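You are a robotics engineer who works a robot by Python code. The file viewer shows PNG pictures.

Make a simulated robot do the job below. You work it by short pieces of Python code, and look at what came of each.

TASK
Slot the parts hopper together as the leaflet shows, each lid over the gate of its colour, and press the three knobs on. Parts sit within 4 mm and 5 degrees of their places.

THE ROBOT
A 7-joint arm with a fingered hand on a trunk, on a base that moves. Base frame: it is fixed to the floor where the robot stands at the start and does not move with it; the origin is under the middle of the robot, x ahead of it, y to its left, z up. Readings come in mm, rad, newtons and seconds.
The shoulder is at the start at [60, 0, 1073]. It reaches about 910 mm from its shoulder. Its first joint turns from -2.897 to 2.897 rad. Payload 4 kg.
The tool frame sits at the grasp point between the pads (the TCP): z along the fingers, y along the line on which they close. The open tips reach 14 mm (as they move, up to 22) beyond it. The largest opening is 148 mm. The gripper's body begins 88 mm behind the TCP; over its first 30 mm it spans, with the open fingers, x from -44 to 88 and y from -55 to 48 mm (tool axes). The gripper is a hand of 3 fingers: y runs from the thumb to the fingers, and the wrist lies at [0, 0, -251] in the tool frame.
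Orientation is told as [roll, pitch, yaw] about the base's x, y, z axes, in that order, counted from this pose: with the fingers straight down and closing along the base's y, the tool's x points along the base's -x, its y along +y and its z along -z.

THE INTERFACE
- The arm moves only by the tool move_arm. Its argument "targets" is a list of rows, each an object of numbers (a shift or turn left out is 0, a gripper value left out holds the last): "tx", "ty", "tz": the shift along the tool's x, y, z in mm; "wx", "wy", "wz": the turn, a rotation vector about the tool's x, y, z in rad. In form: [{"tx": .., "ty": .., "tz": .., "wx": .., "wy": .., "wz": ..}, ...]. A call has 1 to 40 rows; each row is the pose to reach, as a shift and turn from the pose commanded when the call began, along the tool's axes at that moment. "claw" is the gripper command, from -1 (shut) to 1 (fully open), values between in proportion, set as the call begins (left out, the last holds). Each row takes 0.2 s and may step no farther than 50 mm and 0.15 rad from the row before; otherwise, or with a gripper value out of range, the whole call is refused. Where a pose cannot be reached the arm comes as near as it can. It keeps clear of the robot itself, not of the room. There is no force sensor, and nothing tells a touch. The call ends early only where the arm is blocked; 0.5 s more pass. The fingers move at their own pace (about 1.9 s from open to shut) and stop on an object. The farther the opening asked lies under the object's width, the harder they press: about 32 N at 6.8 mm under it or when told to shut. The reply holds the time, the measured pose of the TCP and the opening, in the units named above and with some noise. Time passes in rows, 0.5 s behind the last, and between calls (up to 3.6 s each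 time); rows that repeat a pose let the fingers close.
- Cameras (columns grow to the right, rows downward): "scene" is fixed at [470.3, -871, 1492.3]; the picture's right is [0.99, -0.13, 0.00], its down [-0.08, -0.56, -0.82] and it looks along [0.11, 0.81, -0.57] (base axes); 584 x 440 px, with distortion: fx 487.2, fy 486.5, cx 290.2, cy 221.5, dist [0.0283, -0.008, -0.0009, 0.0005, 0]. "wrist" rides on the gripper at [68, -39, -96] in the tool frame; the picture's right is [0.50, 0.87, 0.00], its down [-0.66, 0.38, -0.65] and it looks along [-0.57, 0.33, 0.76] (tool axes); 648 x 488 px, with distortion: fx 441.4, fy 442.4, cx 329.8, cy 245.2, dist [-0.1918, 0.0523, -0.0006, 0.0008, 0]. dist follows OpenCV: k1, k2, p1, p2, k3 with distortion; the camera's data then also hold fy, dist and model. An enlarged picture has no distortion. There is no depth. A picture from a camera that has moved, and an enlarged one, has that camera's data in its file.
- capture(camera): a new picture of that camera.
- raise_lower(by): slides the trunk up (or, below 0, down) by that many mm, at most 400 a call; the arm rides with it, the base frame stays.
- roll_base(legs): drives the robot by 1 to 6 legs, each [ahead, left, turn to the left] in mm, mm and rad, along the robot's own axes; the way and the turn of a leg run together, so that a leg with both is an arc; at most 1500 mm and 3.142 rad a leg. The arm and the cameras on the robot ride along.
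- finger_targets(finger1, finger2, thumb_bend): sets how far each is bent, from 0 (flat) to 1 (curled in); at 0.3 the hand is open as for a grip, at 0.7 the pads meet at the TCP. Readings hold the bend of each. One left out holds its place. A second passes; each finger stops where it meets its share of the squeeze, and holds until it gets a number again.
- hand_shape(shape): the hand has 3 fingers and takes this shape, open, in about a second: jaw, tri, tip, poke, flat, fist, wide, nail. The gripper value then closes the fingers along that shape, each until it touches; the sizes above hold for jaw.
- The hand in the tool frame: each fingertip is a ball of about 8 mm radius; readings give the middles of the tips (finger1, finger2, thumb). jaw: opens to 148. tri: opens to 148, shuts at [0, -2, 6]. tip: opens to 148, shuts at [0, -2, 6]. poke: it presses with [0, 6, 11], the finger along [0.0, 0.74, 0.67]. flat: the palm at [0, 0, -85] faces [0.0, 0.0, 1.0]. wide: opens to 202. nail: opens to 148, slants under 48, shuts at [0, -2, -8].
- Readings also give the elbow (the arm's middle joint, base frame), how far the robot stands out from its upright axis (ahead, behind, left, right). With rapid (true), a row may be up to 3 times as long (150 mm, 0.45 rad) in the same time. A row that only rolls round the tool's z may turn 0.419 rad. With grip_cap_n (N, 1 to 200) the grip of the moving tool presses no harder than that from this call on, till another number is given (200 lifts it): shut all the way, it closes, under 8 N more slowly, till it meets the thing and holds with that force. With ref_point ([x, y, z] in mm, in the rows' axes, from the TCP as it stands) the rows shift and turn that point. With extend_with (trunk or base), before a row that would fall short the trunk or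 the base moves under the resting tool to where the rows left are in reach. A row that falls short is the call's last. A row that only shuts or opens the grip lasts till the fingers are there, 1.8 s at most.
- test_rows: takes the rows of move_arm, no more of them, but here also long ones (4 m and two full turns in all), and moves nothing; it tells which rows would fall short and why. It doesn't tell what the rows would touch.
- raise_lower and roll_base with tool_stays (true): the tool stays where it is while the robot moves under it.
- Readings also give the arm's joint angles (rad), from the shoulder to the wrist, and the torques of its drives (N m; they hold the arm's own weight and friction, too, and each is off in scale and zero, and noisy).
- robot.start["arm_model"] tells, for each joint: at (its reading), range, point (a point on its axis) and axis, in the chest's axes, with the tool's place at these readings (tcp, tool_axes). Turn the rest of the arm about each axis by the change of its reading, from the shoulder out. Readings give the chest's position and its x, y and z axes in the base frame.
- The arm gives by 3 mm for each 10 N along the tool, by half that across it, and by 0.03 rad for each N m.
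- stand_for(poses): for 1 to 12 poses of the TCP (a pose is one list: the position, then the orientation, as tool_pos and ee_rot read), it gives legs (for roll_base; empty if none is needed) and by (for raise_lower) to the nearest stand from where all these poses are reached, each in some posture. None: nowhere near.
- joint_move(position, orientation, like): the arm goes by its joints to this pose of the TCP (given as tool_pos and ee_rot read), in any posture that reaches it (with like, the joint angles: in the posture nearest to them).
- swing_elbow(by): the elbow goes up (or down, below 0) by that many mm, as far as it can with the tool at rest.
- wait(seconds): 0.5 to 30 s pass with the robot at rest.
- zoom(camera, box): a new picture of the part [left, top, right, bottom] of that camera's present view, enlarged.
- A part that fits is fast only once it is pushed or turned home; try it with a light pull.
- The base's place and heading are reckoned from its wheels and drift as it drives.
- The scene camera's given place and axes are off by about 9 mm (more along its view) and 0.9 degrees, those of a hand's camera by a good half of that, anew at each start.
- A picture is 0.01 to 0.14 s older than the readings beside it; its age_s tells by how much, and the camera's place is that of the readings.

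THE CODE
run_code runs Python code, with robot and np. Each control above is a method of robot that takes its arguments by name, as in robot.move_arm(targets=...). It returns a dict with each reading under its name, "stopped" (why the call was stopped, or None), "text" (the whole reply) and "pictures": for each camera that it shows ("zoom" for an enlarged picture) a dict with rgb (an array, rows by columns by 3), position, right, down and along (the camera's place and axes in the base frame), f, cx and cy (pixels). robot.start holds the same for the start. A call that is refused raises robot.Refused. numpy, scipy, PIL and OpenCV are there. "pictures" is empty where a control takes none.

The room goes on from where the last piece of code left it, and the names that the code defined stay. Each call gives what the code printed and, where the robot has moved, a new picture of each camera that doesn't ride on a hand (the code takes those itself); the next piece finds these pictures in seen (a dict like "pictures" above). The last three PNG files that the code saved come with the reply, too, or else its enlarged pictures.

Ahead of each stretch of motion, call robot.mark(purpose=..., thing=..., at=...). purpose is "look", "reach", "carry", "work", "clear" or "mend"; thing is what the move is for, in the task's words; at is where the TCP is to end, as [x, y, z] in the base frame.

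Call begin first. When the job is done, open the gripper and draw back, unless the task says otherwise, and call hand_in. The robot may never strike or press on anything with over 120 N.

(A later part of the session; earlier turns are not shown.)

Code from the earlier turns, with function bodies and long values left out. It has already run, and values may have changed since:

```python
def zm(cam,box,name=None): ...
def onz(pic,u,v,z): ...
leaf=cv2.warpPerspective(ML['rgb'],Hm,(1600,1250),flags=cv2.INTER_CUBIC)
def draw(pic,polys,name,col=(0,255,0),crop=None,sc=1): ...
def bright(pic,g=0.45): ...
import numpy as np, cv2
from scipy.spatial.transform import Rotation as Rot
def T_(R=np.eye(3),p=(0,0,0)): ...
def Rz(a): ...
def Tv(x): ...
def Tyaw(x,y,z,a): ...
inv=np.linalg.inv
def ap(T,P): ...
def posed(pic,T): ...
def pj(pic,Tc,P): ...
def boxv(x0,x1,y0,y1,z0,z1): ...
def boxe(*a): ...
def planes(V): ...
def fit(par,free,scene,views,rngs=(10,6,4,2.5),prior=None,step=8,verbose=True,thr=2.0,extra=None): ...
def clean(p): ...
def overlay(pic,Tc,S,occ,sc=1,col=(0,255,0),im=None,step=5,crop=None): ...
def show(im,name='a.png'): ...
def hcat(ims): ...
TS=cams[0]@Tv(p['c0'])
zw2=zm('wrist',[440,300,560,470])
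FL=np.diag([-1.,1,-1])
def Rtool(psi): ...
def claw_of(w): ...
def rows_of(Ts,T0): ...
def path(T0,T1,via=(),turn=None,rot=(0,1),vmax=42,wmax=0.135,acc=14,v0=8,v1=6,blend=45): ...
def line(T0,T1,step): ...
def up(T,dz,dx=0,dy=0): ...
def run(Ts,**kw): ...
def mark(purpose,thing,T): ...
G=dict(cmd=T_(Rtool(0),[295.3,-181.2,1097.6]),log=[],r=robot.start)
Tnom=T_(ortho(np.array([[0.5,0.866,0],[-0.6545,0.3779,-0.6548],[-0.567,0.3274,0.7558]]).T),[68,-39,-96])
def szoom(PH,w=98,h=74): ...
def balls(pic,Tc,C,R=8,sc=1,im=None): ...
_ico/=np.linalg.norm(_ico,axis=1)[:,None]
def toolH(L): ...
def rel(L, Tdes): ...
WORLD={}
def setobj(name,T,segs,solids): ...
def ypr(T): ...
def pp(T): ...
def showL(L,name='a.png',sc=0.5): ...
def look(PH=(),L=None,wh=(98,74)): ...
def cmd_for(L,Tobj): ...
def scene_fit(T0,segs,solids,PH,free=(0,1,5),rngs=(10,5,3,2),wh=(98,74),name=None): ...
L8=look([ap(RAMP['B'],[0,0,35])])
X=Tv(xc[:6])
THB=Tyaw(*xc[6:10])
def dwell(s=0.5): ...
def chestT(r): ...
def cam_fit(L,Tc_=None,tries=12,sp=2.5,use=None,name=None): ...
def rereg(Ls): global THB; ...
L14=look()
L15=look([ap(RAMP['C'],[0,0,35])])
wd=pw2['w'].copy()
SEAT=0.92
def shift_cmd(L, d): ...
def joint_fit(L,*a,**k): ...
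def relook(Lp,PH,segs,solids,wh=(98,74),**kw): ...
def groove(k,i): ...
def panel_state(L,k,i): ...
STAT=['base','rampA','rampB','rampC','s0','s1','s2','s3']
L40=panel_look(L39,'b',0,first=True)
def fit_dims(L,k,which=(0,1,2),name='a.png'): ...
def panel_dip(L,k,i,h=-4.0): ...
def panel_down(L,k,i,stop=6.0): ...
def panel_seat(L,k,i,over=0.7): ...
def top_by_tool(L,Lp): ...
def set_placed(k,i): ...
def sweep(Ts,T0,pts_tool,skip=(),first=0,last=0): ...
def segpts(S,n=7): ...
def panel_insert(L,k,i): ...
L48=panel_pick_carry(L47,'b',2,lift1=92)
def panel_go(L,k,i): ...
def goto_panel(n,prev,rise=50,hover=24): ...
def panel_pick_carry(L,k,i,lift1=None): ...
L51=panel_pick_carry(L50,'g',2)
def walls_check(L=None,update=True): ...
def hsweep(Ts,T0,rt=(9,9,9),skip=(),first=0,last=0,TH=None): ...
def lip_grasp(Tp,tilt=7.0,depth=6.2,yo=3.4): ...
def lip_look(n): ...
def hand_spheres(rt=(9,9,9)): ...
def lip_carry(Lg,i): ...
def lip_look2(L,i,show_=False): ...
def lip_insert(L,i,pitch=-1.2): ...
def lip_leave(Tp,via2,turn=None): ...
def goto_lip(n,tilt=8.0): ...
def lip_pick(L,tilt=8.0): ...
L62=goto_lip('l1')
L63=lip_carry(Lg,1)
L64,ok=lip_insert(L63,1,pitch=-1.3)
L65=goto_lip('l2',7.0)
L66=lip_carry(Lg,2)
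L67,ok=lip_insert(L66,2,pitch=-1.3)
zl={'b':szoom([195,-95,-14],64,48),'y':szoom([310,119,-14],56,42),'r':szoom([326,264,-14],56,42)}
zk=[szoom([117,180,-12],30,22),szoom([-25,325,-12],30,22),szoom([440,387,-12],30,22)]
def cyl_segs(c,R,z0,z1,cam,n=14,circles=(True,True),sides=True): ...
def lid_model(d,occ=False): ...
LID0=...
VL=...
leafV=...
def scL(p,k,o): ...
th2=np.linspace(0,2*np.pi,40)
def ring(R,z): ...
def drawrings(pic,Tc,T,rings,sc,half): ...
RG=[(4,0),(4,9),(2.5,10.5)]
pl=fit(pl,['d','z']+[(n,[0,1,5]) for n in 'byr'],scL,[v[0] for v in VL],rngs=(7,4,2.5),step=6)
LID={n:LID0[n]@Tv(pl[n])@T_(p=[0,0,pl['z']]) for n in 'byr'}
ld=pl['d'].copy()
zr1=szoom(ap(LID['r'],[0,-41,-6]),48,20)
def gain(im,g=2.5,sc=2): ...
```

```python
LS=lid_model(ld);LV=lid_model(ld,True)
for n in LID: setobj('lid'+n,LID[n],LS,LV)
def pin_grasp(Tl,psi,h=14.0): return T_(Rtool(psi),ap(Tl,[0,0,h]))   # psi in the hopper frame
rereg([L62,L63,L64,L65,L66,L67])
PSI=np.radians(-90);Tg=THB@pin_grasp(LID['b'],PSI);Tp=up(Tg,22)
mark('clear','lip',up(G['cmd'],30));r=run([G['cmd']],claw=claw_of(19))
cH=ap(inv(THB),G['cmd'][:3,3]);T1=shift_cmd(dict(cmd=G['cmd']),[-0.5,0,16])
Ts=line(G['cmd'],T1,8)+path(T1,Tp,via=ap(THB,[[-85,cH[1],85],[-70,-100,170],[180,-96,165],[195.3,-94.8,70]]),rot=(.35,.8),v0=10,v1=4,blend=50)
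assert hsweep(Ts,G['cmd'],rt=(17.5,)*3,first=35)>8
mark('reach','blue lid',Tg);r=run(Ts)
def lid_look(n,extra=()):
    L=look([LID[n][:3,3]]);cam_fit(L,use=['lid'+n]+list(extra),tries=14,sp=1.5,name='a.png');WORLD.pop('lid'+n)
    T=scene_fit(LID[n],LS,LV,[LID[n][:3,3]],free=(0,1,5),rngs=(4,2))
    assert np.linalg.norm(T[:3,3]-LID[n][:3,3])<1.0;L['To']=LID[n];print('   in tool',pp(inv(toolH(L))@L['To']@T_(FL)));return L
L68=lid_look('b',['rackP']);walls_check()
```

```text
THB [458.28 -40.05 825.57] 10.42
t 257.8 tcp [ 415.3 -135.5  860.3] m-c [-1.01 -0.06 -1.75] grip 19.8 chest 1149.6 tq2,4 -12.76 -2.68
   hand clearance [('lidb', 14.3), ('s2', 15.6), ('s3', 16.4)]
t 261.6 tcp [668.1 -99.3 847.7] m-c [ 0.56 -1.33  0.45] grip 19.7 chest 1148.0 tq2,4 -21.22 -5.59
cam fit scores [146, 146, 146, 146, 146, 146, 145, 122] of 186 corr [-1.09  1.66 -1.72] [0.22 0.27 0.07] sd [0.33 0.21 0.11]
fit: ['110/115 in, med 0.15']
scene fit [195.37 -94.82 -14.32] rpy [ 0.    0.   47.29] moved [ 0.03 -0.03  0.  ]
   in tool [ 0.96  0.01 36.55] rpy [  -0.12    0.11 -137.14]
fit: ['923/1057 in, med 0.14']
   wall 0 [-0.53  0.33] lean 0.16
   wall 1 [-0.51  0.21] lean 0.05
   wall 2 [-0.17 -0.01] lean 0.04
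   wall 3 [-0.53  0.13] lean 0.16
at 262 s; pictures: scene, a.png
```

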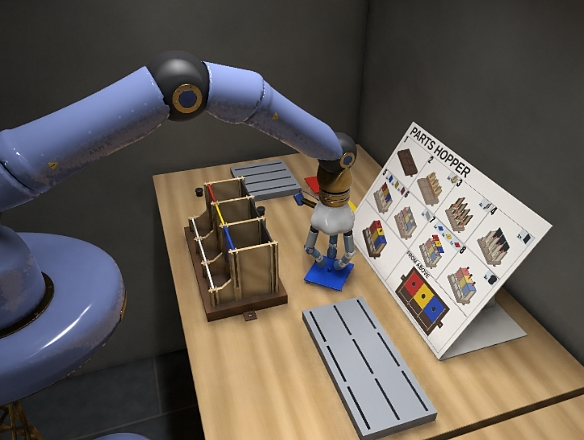

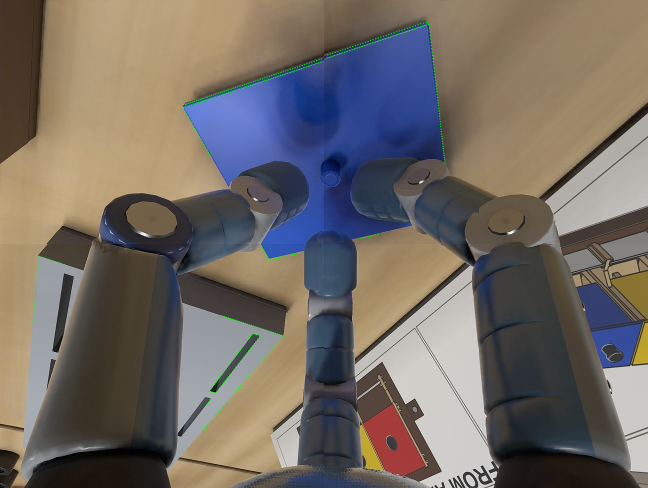

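```python
def lid_fit(L,T0,use,tries=16,**kw):
    joint_fit(L,T0,LS,LV,use=use,tries=tries,spread=(1,1,1,.015,.015,.02),**kw);print('   in tool',pp(inv(toolH(L))@L['To']@T_(FL)),np.array(L['r']['fingertips']).ravel())
TgH=pin_grasp(LID['b'],PSI,13.5);Tg=rel(L68,TgH)
r=run(path(G['cmd'],Tg,vmax=10,acc=3,v0=5,v1=2))
L69=look([LID['b'][:3,3]]);lid_fit(L69,LID['b'],['rackP'],free_obj=(0,1,5),tries=4,showit=False,Tc0=TgH@Tnom@X)
r=run([Tg],claw=-1);print(r['fingertips'])
mark('carry','blue lid',THB@Tyaw(22,-86,139,0));r=run(line(G['cmd'],up(G['cmd'],12),4))
L70=look([LID['b'][:3,3]+[0,0,12]]);lid_fit(L70,up(LID['b'],12),['rackP'],Tc0=up(L69['Tc'],12))
```

```text
t 262.6 tcp [668.  -98.3 826.5] m-c [ 0.58 -1.28  2.31] grip 19.7 chest 1148.1 tq2,4 -18.92 -5.23
 fit  [126, 126, 125, 125] obj in ['49/89', '52/68', '13/13', '0/13', '100/101'] | [195.34 -94.66 -14.32] rpy [ 0.    0.   47.53]
   in tool [ 0.15  0.24 15.14] rpy [  -0.09    0.13 -137.78] [ 14.4   7.8   5.2 -15.4   8.8   5.8   0.5 -17.5   6.3]
t 263.3 tcp [667.9 -98.2 826.7] m-c [ 0.48 -1.18  2.51] grip 6.2 chest 1148.0 tq2,4 -19.05 -4.83
[[10.0, 6.4, 5.8], [-10.7, 5.4, 5.6], [0.0, -10.9, 5.9]]
t 264.4 tcp [668.7 -97.2 835.4] m-c [ 1.28 -0.18 -0.79] grip 5.0 chest 1148.0 tq2,4 -20.86 -5.59
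 fit  [149, 148, 148, 148, 148, obj in ['64/96', '58/82', '0/0', '0/0', '106/112'] | [194.12 -94.4  -14.44] rpy [ 0.02  0.23 47.81]
   in tool [ 0.28 -0.85 26.13] rpy [  -0.09    0.36 -138.02] [ 4.   2.3  2.7 -4.8  2.1  3.3  0.5 -4.4  3.1]
at 264 s; pictures: scene, a.png
```

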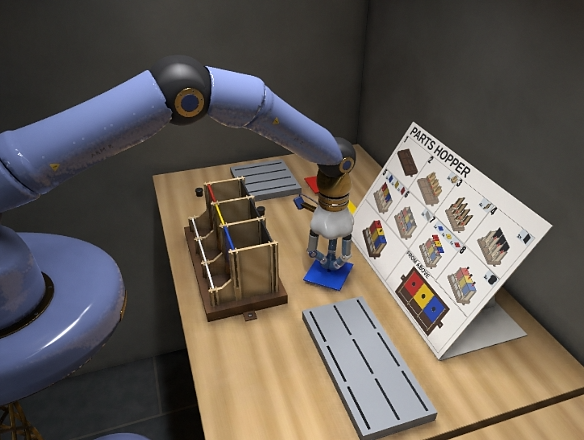

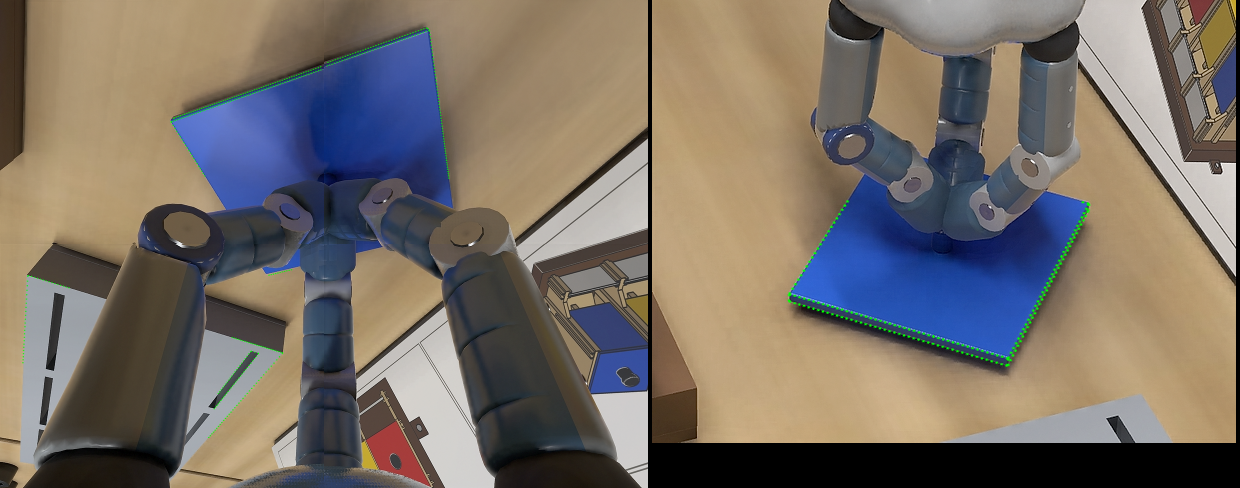

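```python
LID['b']=Tyaw(L70['To'][0,3],L70['To'][1,3],-14.32,np.radians(ypr(L70['To'])[2]))
mark('mend','blue lid',THB@pin_grasp(LID['b'],PSI,5))
r=run(line(G['cmd'],up(G['cmd'],6),6))
r=robot.hand_shape(shape='nail');G['r']=r;print(r['fingertips'],r['grip_width'],r['bend'])
r=run([G['cmd']],claw=claw_of(18));print(r['fingertips'],r['bend'])
L71=look([LID['b'][:3,3]+[0,0,30]],wh=(60,45))
zc3=zm('wrist',[220,130,440,295])
Tt=up(toolH(L70),6);TSt=inv(Tt)@TS
show(hcat([balls(L71['sz'][0],TSt,np.array(r['fingertips']),sc=1.4),balls(zc3,Tnom@X,np.array(r['fingertips']),sc=1.27)]),'a.png')
```

```text
t 265.0 tcp [669.  -98.1 841.6] m-c [ 1.58 -1.08 -0.59] grip 5.7 chest 1148.0 tq2,4 -20.21 -5.82
[[66.8, 38.2, 7.5], [-65.8, 38.6, 7.3], [-0.6, -78.0, 7.2]] 136.9 [0.32, 0.33, 0.33]
t 268.9 tcp [669.1 -98.1 842.1] m-c [ 1.68 -1.08 -0.09] grip 17.5 chest 1148.0 tq2,4 -20.74 -5.73
[[12.9, 9.0, -8.9], [-13.5, 7.3, -8.7], [-0.1, -17.0, -8.5]] [0.72, 0.72, 0.59]
at 269 s; pictures: scene, a.png
```

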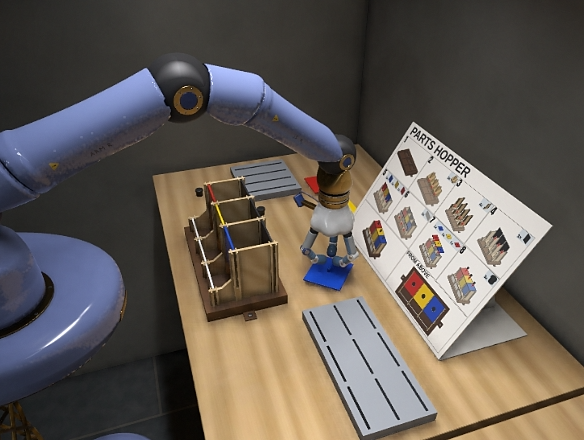

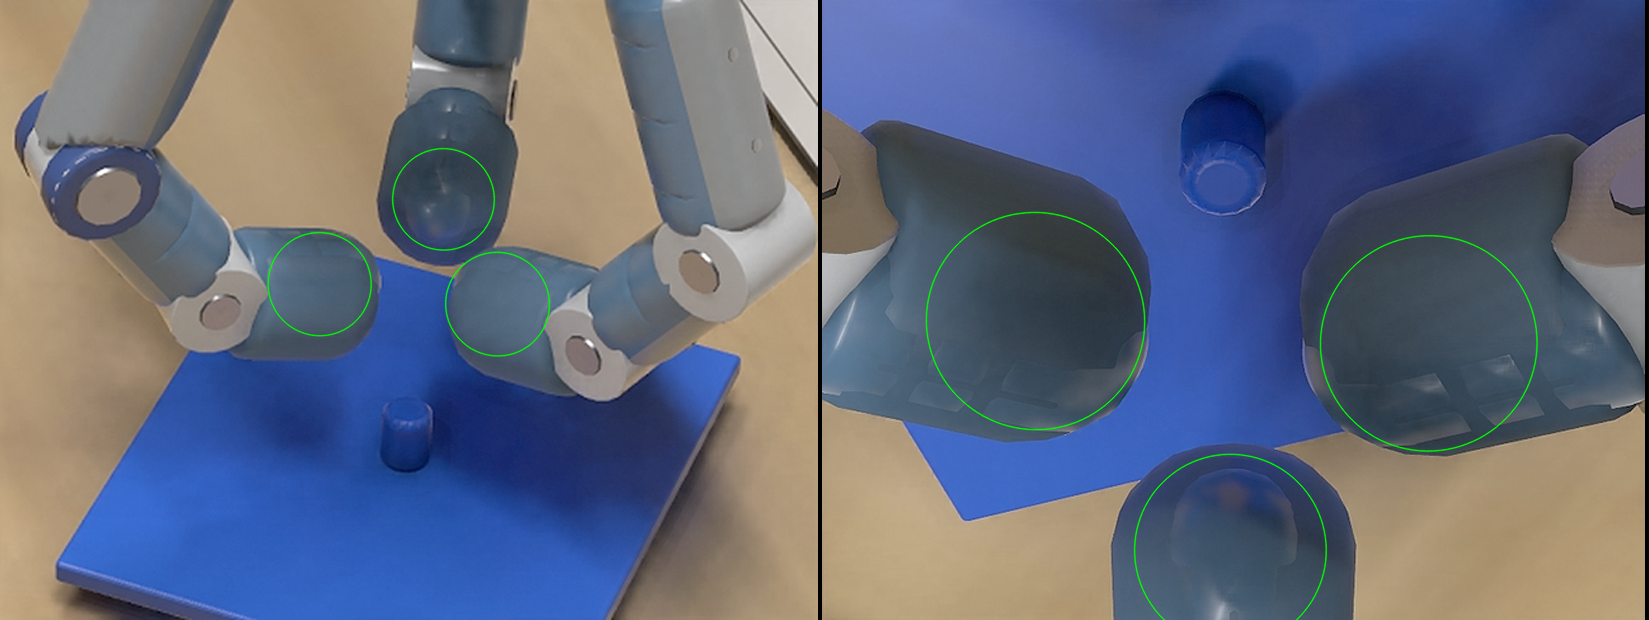

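```python
def hand_solids(tips,cam=True):
    out=[]
    for t,az in zip(tips,np.radians([30,150,270])):
        t=np.array(t,float);e=np.array([np.cos(az),np.sin(az),0]);r_=t@e;z=np.array([0,0,1.])
        if t[2]<-2: a=t+e*16+z*1;k=e*(56+0.5*(r_-16))+z*(-38)
        else: a=t+e*10-z*12;k=e*(48+0.35*(r_-20))+z*(-38)
        b=e*42+z*(-90)
        out+=[np.r_[t+_ico*12,a+_ico*13],np.r_[a+_ico*13,k+_ico*15],np.r_[k+_ico*15,b+_ico*14]]
    if cam:
        out+=[np.r_[[0,0,-100]+_ico*[58,58,28],[0,0,-150]+_ico*48,[0,0,-251]+_ico*42],np.r_[[77,-45,-112]+_ico*20,[35,-20,-125]+_ico*10]]
    return out
L71=look([LID['b'][:3,3]],L71);lid_fit(L71,LID['b'],['rackP'],free_obj=(0,1,5),tries=4,showit=False,Tc0=up(L70['Tc'],6))
TgH=pin_grasp(L71['To'],PSI,0.5)@T_(p=[0,0.5,0]);Tg=rel(L71,TgH)
mark('reach','blue lid',Tg);r=run(path(G['cmd'],Tg,vmax=10,acc=3,v0=5,v1=2))
L72=look([LID['b'][:3,3]]);lid_fit(L72,L71['To'],['rackP'],free_obj=(0,1,5),tries=4,showit=False,Tc0=TgH@Tnom@X)
zc3=zm('wrist',[220,130,440,295]);zs3=szoom(LID['b'][:3,3]+[0,0,8],50,38)
show(hcat([bright(zs3,.7)['rgb'],bright(zc3,.7)['rgb']]),'a.png')
```

```text
fit  [123, 114, 107, 107] obj in ['48/51', '46/63', '5/6', '0/0', '101/103'] | [194.17 -94.29 -14.32] rpy [ 0.    0.   47.93]
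   in tool [-0.79 -0.61 32.48] rpy [  -0.09    0.02 -138.18] [ 12.9   9.   -8.9 -13.5   7.3  -8.7  -0.1 -17.   -8.5]
t 270.2 tcp [ 667.8 -100.1  809.5] m-c [ 0.45 -2.27 -0.71] grip 17.6 chest 1148.0 tq2,4 -20.64 -5.47
 fit  [122, 121, 106, 106] obj in ['48/48', '48/48', '22/23', '6/10', '87/90'] | [194.16 -94.23 -14.32] rpy [ 0.    0.   48.02]
   in tool [-0.03 -0.18  0.76] rpy [   0.07    0.05 -137.63] [ 14.3   8.4  -7.7 -14.1   8.6  -7.3  -0.1 -17.   -8.5]
at 270 s; pictures: scene, a.png
```

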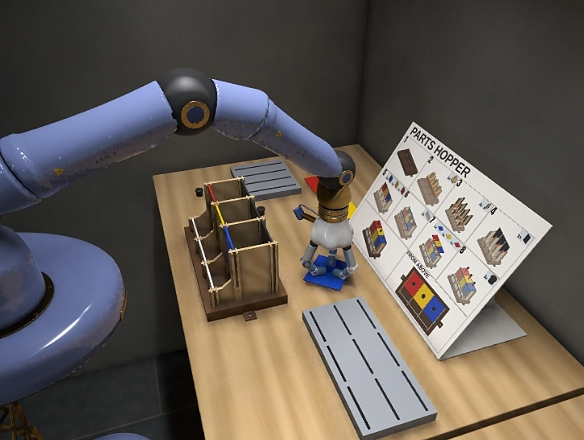

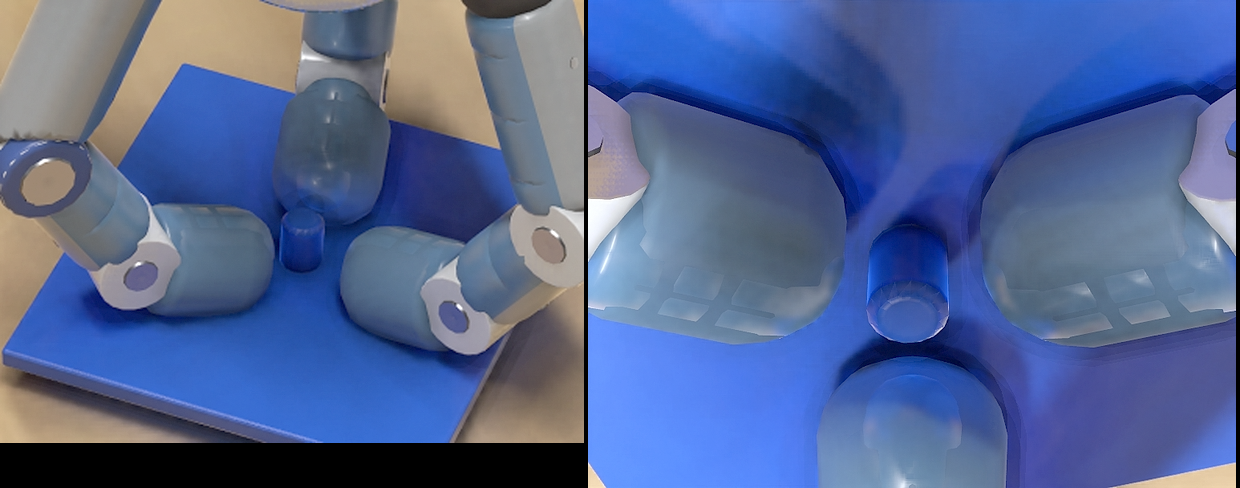

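```python
r=run(line(G['cmd'],up(G['cmd'],-2.2),1.2))
L73=look([LID['b'][:3,3]]);lid_fit(L73,L72['To'],['rackP'],free_obj=(0,1,5),tries=4,showit=False,Tc0=up(L72['Tc'],-1.5))
r=run([G['cmd']],claw=-1,grip_cap_n=8);print(r['fingertips'],r['text'][-200:])
L74=look([LID['b'][:3,3]]);lid_fit(L74,L73['To'],['rackP'],tries=4,showit=False,Tc0=L73['Tc'])
zc3=zm('wrist',[220,130,440,295]);zs3=szoom(LID['b'][:3,3]+[0,0,8],50,38)
show(hcat([bright(zs3,.7)['rgb'],bright(zc3,.7)['rgb']]),'a.png')
```

```text
t 270.7 tcp [668.8 -98.2 809.7] m-c [ 1.45 -0.37  1.69] grip 18.7 chest 1148.1 tq2,4 -17.38 -4.36
 fit  [132, 132, 125, 115] obj in ['49/86', '49/51', '23/34', '22/28', '72/80'] | [193.37 -93.52 -14.32] rpy [ 0.    0.   48.03]
   in tool [ 0.62 -1.13  0.24] rpy [   0.08    0.18 -137.59] [ 14.2   8.3  -9.  -14.1   8.6  -7.3   0.  -16.9  -8.9]
t 271.4 tcp [668.5 -97.8 810.1] m-c [1.15 0.03 2.09] grip 7.1 chest 1148.0 tq2,4 -17.9 -4.32
[[9.0, 6.1, -7.9], [-9.5, 4.4, -8.1], [-0.9, -12.2, -8.3]] robot x, y, heading: [46.6, -289.6, 0.006]
stands out: [676.0, 326.0, 322.0, 262.0]
chest position: [46.0, -290.3, 1148.0]
chest axes: [[1.0, 0.0024, 0.0004], [-0.0024, 1.0, 0.0], [-0.0004, 0.0, 1.0]]
 fit  [146, 141, 134, 125] obj in ['52/73', '51/53', '30/30', '24/24', '75/91'] | [193.73 -93.37 -14.66] rpy [ 0.17 -0.06 47.85]
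   in tool [ 0.26 -1.09  0.26] rpy [  -0.3    -0.17 -137.69] [  9.    6.1  -7.9  -9.5   4.4  -8.1  -0.9 -12.2  -8.3]
at 271 s; pictures: scene, a.png
```

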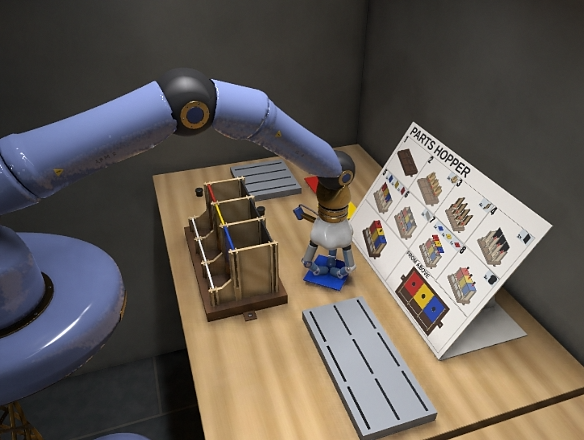

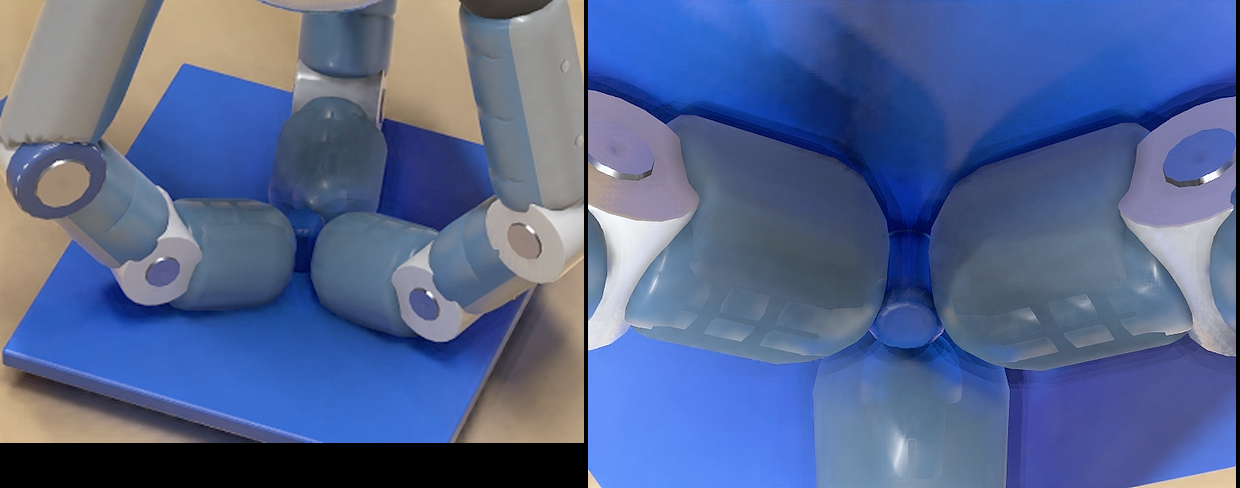

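```python
mark('carry','blue lid',THB@Tyaw(22,-86,126,0));r=run([G['cmd'],up(G['cmd'],0.8)]+line(up(G['cmd'],0.8),up(G['cmd'],14),4.5))
L75=look([LID['b'][:3,3]+[0,0,12]]);lid_fit(L75,up(L74['To'],12),['rackP'],Tc0=up(L74['Tc'],12.3))
```

```text
t 272.9 tcp [ 667.9 -100.   819.6] m-c [ 0.55 -2.17 -2.41] grip 6.4 chest 1148.0 tq2,4 -21.21 -5.91
 fit  [170, 165, 163, 141, 141, obj in ['76/98', '80/80', '11/11', '23/23', '95/96'] | [193.56 -94.37  -3.13] rpy [-1.25  0.98 47.49]
   in tool [ 0.08 -0.58  0.25] rpy [   1.18    0.72 -137.37] [  8.7   4.9  -9.2  -5.9   4.4  -9.    0.  -12.3  -9.4]
at 273 s; pictures: scene, a.png
```

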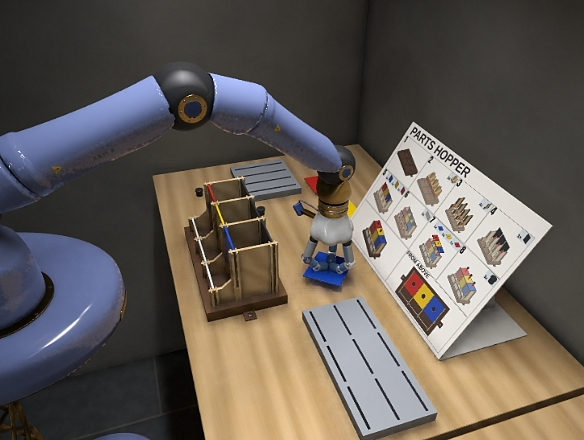

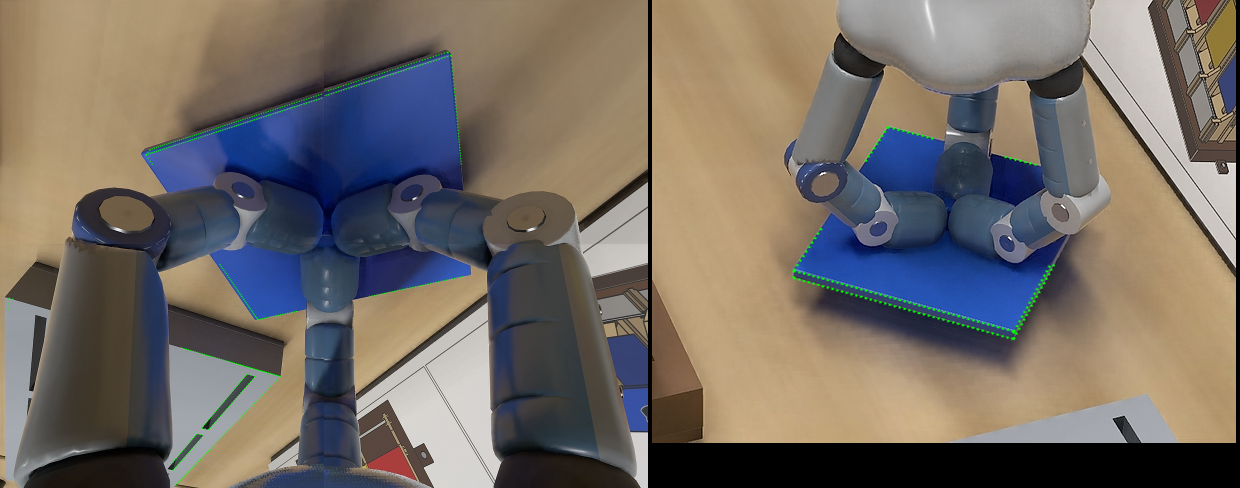

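```python
dwell(1.5)
L76=look([LID['b'][:3,3]+[0,0,12]]);lid_fit(L76,L75['To'],['rackP'],Tc0=L75['Tc'],tries=8,showit=False)
zc3=zm('wrist',[260,170,400,275]);zs3=szoom(LID['b'][:3,3]+[0,0,18],40,30)
show(hcat([bright(zs3,.6)['rgb'],bright(zc3,.6)['rgb']]),'a.png')
```

```text
t 274.4 tcp [ 668.1 -100.2  819.6] m-c [ 0.75 -2.37 -2.41] grip 6.4 chest 1148.0 tq2,4 -20.94 -5.79
 fit  [180, 176, 146, 141, 139, obj in ['82/101', '75/80', '21/32', '22/23', '94/96'] | [193.38 -95.48  -2.34] rpy [-0.91  1.38 47.38]
   in tool [ 0.15 -1.06 -0.72] rpy [   0.74    1.35 -137.18] [  8.7   4.9  -9.2  -5.9   4.4  -9.    0.  -12.3  -9.4]
at 274 s; pictures: scene, a.png
```

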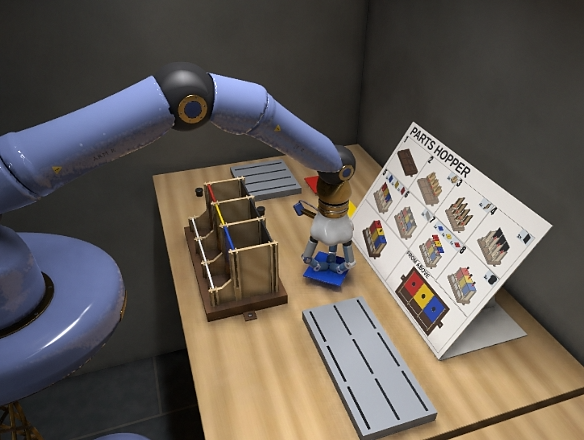

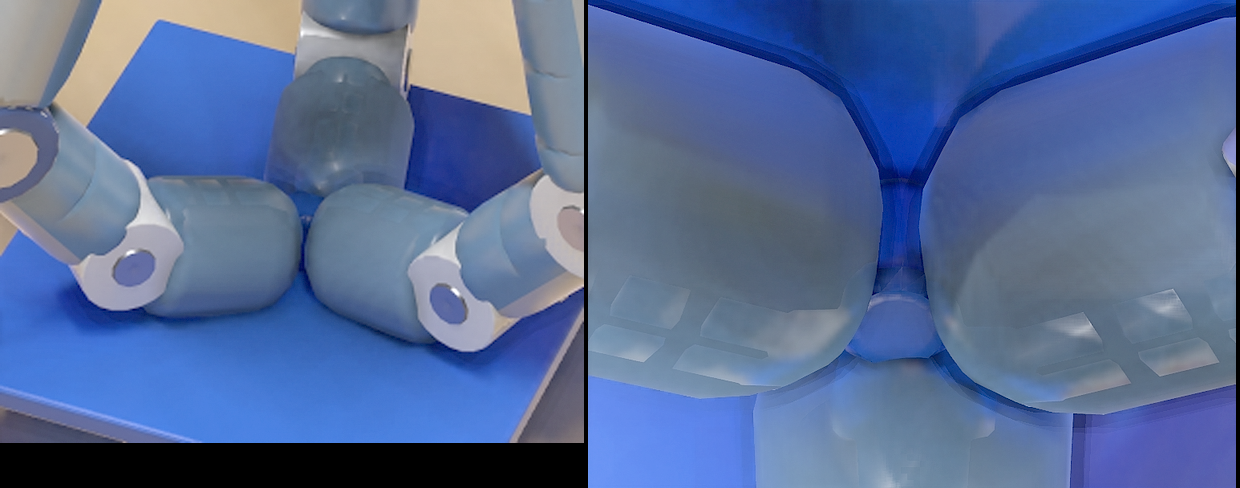

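```python
for i,box in ((0,(270,250,420,380)),(1,(180,80,320,200)),(2,(440,80,600,170))):
    a,b=[L['tiles'][i]['rgb'][box[1]:box[3],box[0]:box[2]].astype(np.float32) for L in (L75,L76)]
    a,b=[cv2.GaussianBlur(x[...,2]-x[...,0],(0,0),1) for x in (a,b)]
    print(i,cv2.findTransformECC(a,b,np.eye(2,3,dtype=np.float32),cv2.MOTION_TRANSLATION)[1][:,2])
showL(L76,sc=.6)
```

```text
0 [-0. -0.]
1 [-0.02  0.01]
2 [-0.01 -0.01]
at 274 s; pictures: a.png
```

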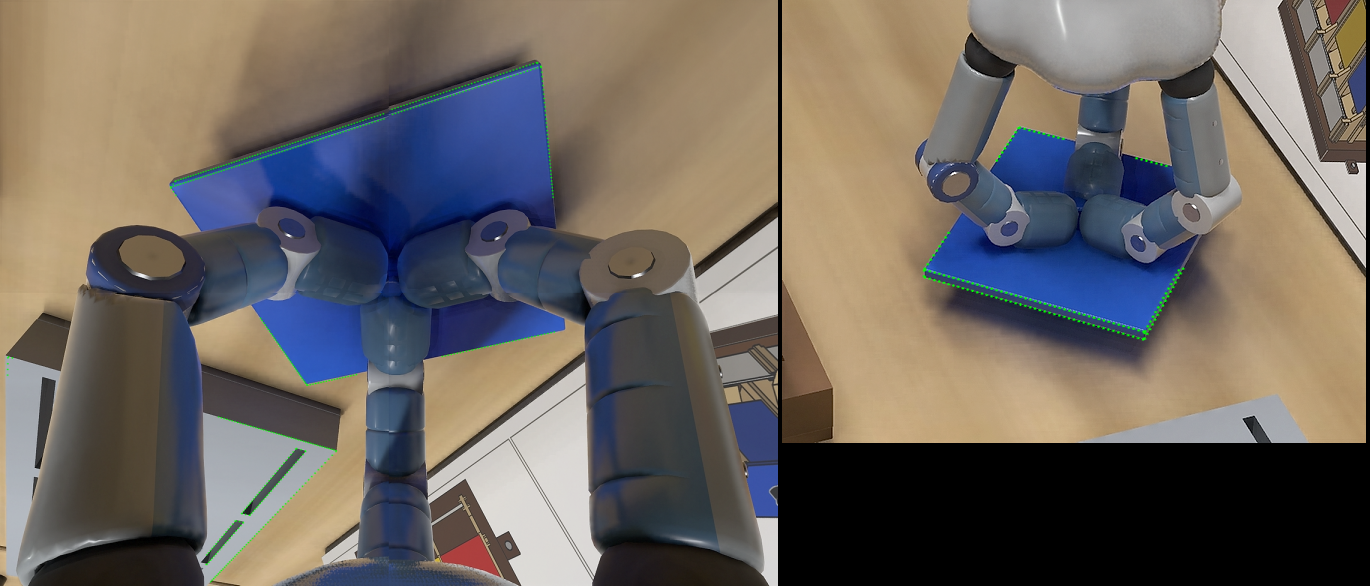

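```python
TOP=wd[2]+SEAT;PLUG=9.5
def lid_seat(i):
    a,b=groove('g',i)[0],groove('b',i)[0];m=(a[:3,3]+b[:3,3])/2
    return Tyaw(m[0],m[1],TOP+ld[2],0)
def lid_carry(L,n,i,turn=None):
    Tpre=cmd_for(L,up(lid_seat(i),PLUG-ld[2]+7));c=G['cmd'][:3,3];z=Tpre[2,3]+16;d=Tpre[:2,3]-c[:2];dist=np.linalg.norm(d);d/=dist
    s=max(0,dist-150);via=[[c[0],c[1],z-min(100,s*.6)]]+([[c[0]+d[0]*s,c[1]+d[1]*s,z]] if s>40 else [])+[[Tpre[0,3],Tpre[1,3],z]]
    if s<=40: via[0][2]=z
    Ts=path(G['cmd'],Tpre,via=via,turn=turn,rot=(.1,.85),vmax=30,wmax=.11,acc=5,v0=4,v1=3,blend=50)
    assert sweep(Ts,G['cmd'],ap(inv(toolH(L))@L['To'],segpts(boxe(-ld[0]/2,ld[0]/2,-ld[1]/2,ld[1]/2,-PLUG,0))),first=10,last=15)>6
    assert hsweep(Ts,G['cmd'],rt=(20,)*3,first=30)>8
    tx=robot.test_rows(targets=rows_of(Ts,G['cmd']))['text'];assert tx.startswith('every row'),tx
    mark('carry',{'b':'blue','y':'yellow','r':'red'}[n]+' lid',up(Tpre,-13));r=run(Ts)
    L2=look([lid_seat(i)[:3,3]+[0,0,10]]);lid_fit(L2,inv(THB)@L2['Tr']@X@inv(L['Tc'])@L['To'],STAT,tries=20);print('   to seat',pp(inv(lid_seat(i))@L2['To']))
    return L2
print([pp(lid_seat(i)) for i in range(3)])
L77=lid_carry(L76,'b',2)
zs3=szoom(lid_seat(2)[:3,3]+[0,-41,8],60,45);show(gain(zs3['rgb'],1.3,2)[200:700],'b.png')
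```

```text
['[ 21.95  86.08 125.31] rpy [0. 0. 0.]', '[ 22.13  -0.   125.31] rpy [0. 0. 0.]', '[ 22.13 -86.19 125.31] rpy [0. 0. 0.]']
   clearance [('s3', 19.7), ('s2', 19.9), ('pb2', 20.2)]
   hand clearance [('s2', 8.7), ('pb2', 8.7), ('s3', 12.9)]
t 278.0 tcp [ 498.5 -120.6  961.8] m-c [ 0.7  -0.34 -1.95] grip 6.5 chest 1148.0 tq2,4 -13.08 -5.1
 fit  [209, 209, 209, 208, 208, obj in ['100/102', '77/79', '32/32', '22/22', '109/120'] | [ 24.02 -84.17 139.33] rpy [ 0.02 -0.99  1.74]
   in tool [ 0.91 -1.98 -1.1 ] rpy [   0.58    0.38 -138.98] [  8.7   4.9  -9.2  -5.9   4.4  -9.    0.  -12.3  -9.4]
   to seat [ 1.89  2.02 14.02] rpy [ 0.02 -0.99  1.74]
at 278 s; pictures: scene, a.png, b.png
```

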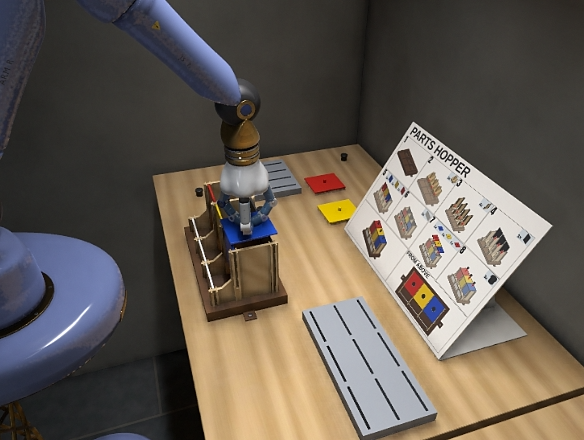

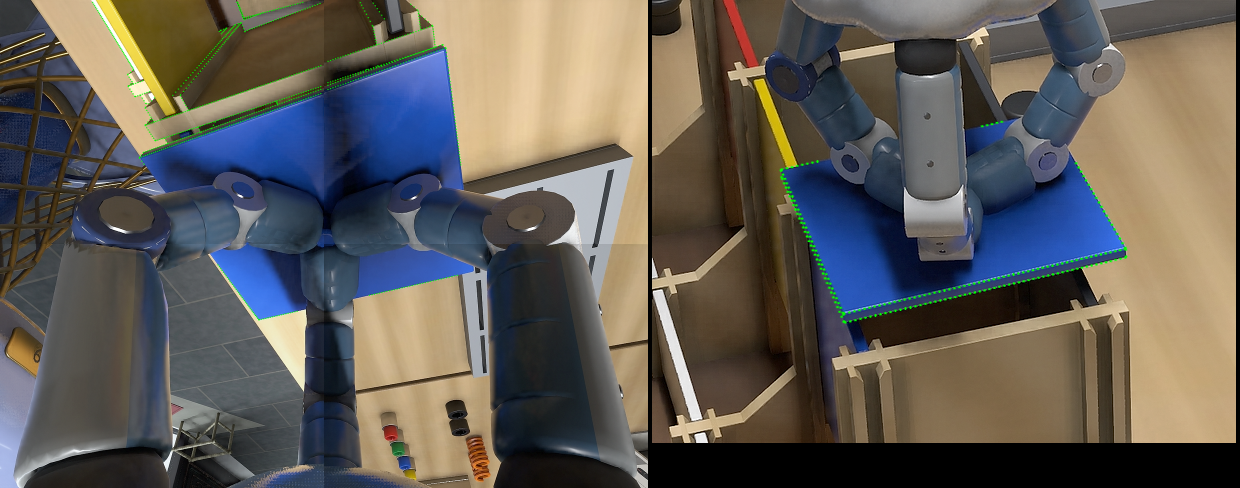

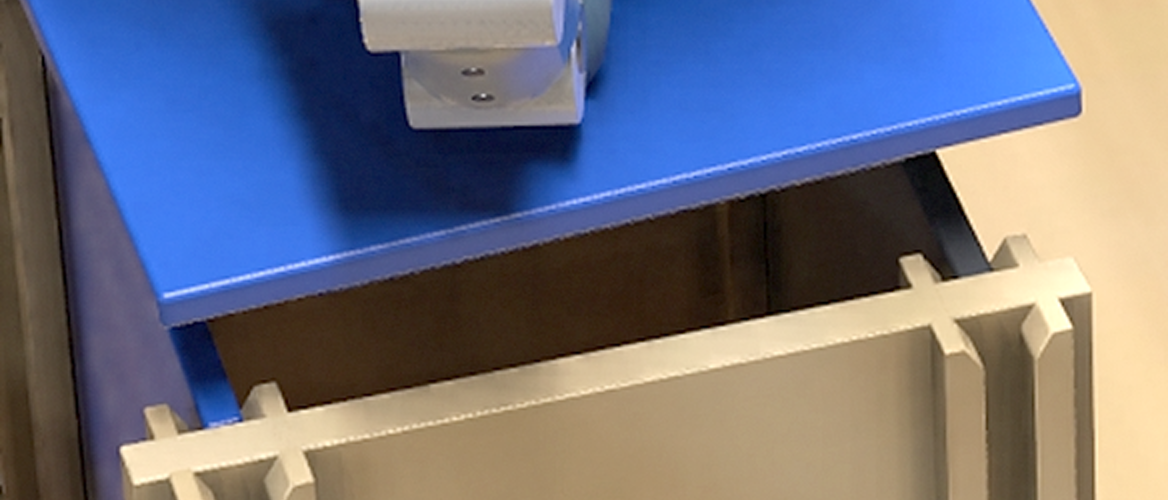

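```python
def lid_relook(L,i,show_=False):
    L2=relook(L,[lid_seat(i)[:3,3]+[0,0,5]],LS,LV,use=STAT,tries=8,spread=(.6,.6,.6,.008,.008,.008),showit=show_);D=inv(lid_seat(i))@L2['To'];print('   to seat',pp(D));return L2,D
def lid_place(L,i):
    T=cmd_for(L,up(lid_seat(i),8.3));run(line(G['cmd'],T,2.2));L,D=lid_relook(L,i)
    if max(abs(D[:2,3]))>1.2 or abs(ypr(D)[2])>0.7:
        T=cmd_for(L,up(lid_seat(i),7.6));run([T,T]);L,D=lid_relook(L,i)
    T=shift_cmd(L,[-.9*D[0,3],-.9*D[1,3],3.2-D[2,3]]);T1=up(T,3.2)
    run(line(G['cmd'],T1,2)+line(T1,T,1.7));L,D=lid_relook(L,i)
    if D[2,3]>4.6 or max(abs(ypr(D)[:2]))>1.5: print('NOT IN');return L,False
    T=shift_cmd(L,[0,0,-0.7-D[2,3]]);run(line(G['cmd'],T,1.6));L,D=lid_relook(L,i,True)
    return L,D[2,3]<1.0
L78,ok=lid_place(L77,2)
```

```text
t 278.8 tcp [ 496.4 -122.5  957.2] m-c [ 0.22  0.1  -0.82] grip 6.0 chest 1148.0 tq2,4 -14.0 -5.06
 fit  [218, 218, 218, 218, 218, obj in ['104/104', '78/78', '32/32', '22/22', '112/129'] | [ 21.68 -86.12 133.13] rpy [ 0.28 -0.03 -0.43]
   in tool [ 0.92 -1.98 -1.04] rpy [   0.24    0.36 -139.03]
   to seat [-0.45  0.07  7.82] rpy [ 0.28 -0.03 -0.43]
t 279.6 tcp [ 495.8 -123.3  951.7] m-c [-0.79 -0.71 -1.69] grip 5.7 chest 1148.0 tq2,4 -13.59 -4.84
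 fit  [219, 219, 219, 219, 218, obj in ['102/104', '69/78', '32/32', '21/21', '112/131'] | [ 22.11 -85.65 129.12] rpy [ 1.88 -0.28 -0.38]
   in tool [ 0.99 -2.09 -0.85] rpy [  -1.36    0.14 -139.09]
   to seat [-0.01  0.54  3.81] rpy [ 1.88 -0.28 -0.38]
NOT IN
at 280 s; pictures: scene, 940_zoom.png, 941_zoom.png, 942_zoom.png
```

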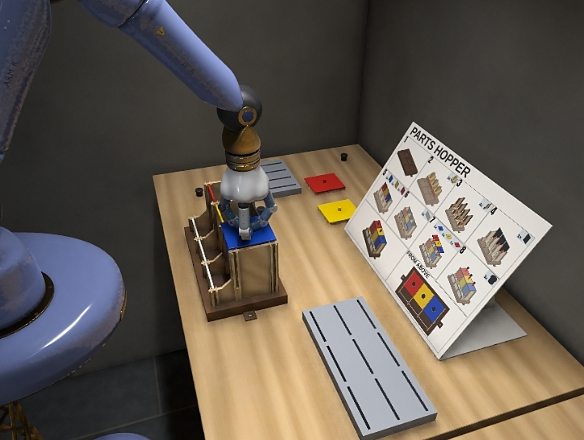

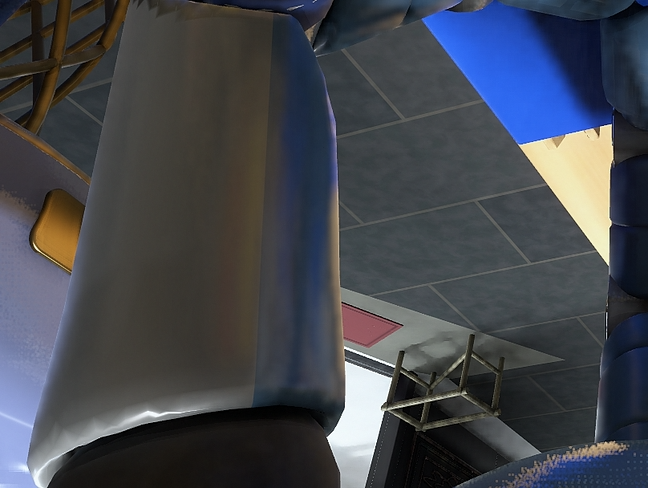

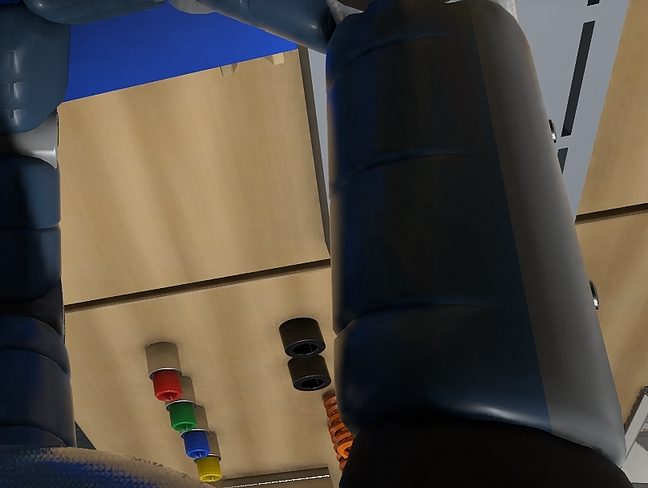

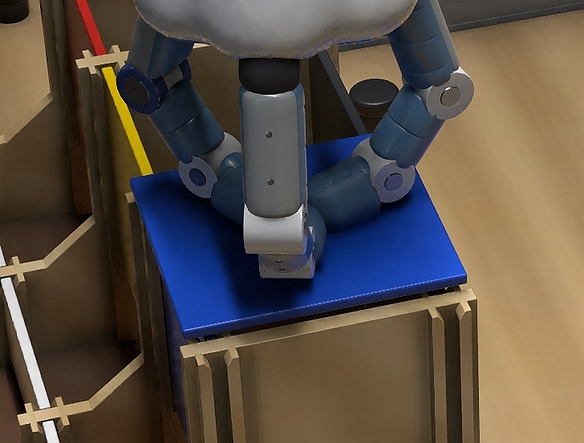

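```python
T=shift_cmd(L78,[0,-1.2,0]);T[:3,:3]=Rz(np.radians(.3))@T[:3,:3]
run(line(G['cmd'],T,0.5));L79,D=lid_relook(L78,2,True)
```

```text
t 280.8 tcp [ 495.3 -124.5  951.9] m-c [-1.51 -0.73 -1.49] grip 5.7 chest 1148.0 tq2,4 -13.99 -5.3
 fit  [210, 210, 210, 210, 210, obj in ['104/104', '75/78', '30/32', '21/21', '115/129'] | [ 21.64 -87.28 128.71] rpy [ 1.88 -0.31  0.14]
   in tool [ 1.03 -2.11 -0.88] rpy [  -1.37    0.12 -139.1 ]
   to seat [-0.49 -1.09  3.41] rpy [ 1.88 -0.31  0.14]
at 281 s; pictures: scene, a.png
```

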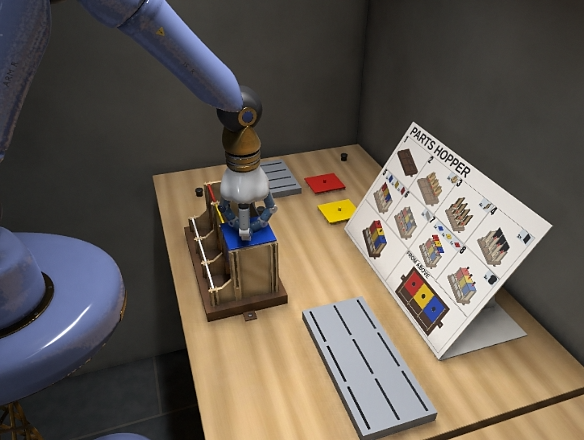

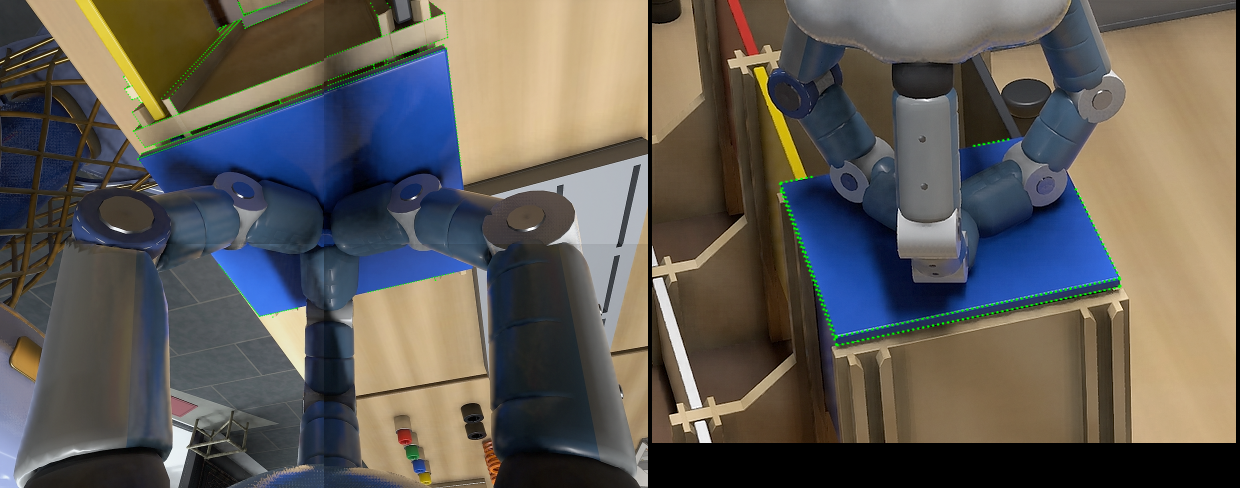

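```python
L79['solids']=LV;walls_check(L79,update=False)
T1=cmd_for(L79,lid_seat(2)@T_(Rot.from_euler('x',0.6,degrees=True).as_matrix(),[-.2,-0.9,2.0]));T=cmd_for(L79,up(lid_seat(2),-0.5,0,-0.2))
run(line(G['cmd'],T1,0.8)+line(T1,T,1.3));L80,D=lid_relook(L79,2,True)
```

```text
fit: ['686/792 in, med 0.17', '292/318 in, med 0.14', '87/106 in, med 0.25', '1/2 in, med 0.64', '2/2 in, med 0.35']
   wall 0 [-0.62  0.34] lean 0.14
   wall 1 [-0.48  0.23] lean 0.08
   wall 2 [-0.15  0.03] lean 0.06
   wall 3 [-0.55  0.15] lean 0.26
t 281.9 tcp [ 496.9 -124.2  949. ] m-c [-0.19 -1.37 -0.56] grip 6.0 chest 1148.1 tq2,4 -12.33 -4.43
 fit  [221, 221, 220, 220, 220, obj in ['105/105', '75/77', '32/32', '21/21', '113/125'] | [ 21.85 -86.48 125.63] rpy [ 0.11 -0.03 -0.02]
   in tool [ 0.78 -2.15 -1.02] rpy [  -1.4    -0.16 -138.88]
   to seat [-0.28 -0.29  0.33] rpy [ 0.11 -0.03 -0.02]
at 282 s; pictures: scene, a.png
```

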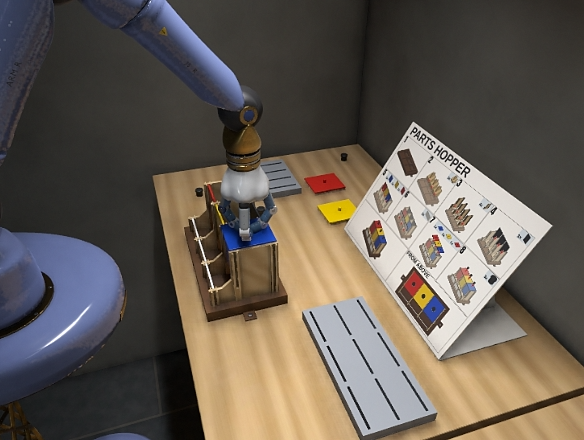

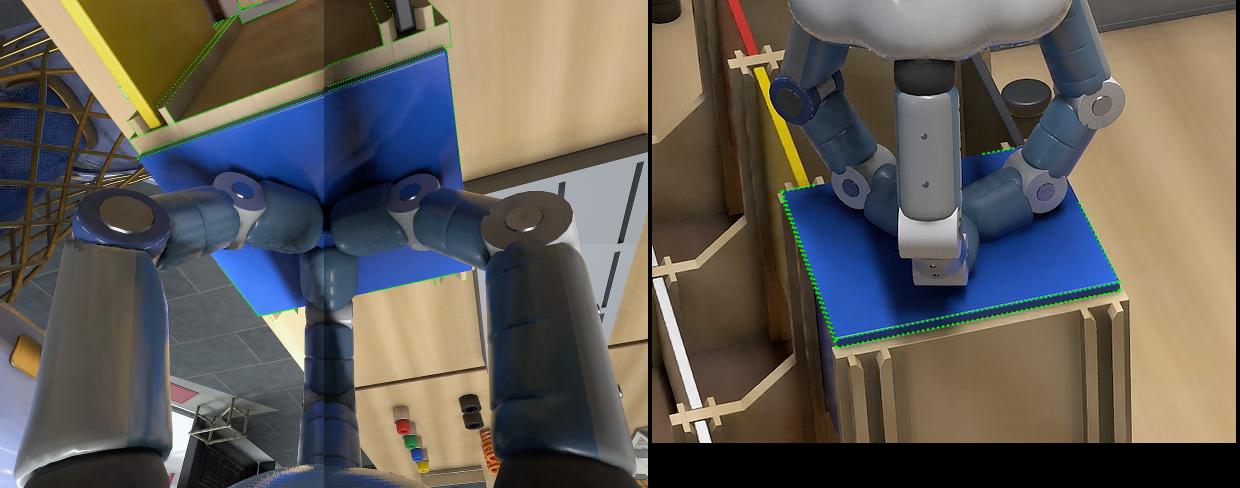

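```python
setobj('lidb',L80['To'],LS,LV)
Sc=robot.capture(camera='scene')['pictures']['scene'];ScB=posed(Sc,THB@TS)
zd2=zm('scene',[0,210,200,420]);zd2B=posed(zd2,THB@TS);ch=chestT(G['r'])
def nose(xc_,R,z):
    a=np.linspace(-np.pi/2,np.pi/2,40);return ap(ch,np.r_[[[xc_-150,-R,z]],np.stack([xc_+R*np.cos(a),R*np.sin(a),z+0*a],-1),[[xc_-150,R,z]]])
draw(bright(zd2B,.7),[nose(75,165,-205),nose(75,160,-235)],'a.png',sc=2)
print(G['r']['stands out'],G['r']['chest position'])
```

```text
[513.0, 326.0, 322.0, 262.0] [46.3, -290.2, 1148.1]
at 282 s; pictures: a.png
```

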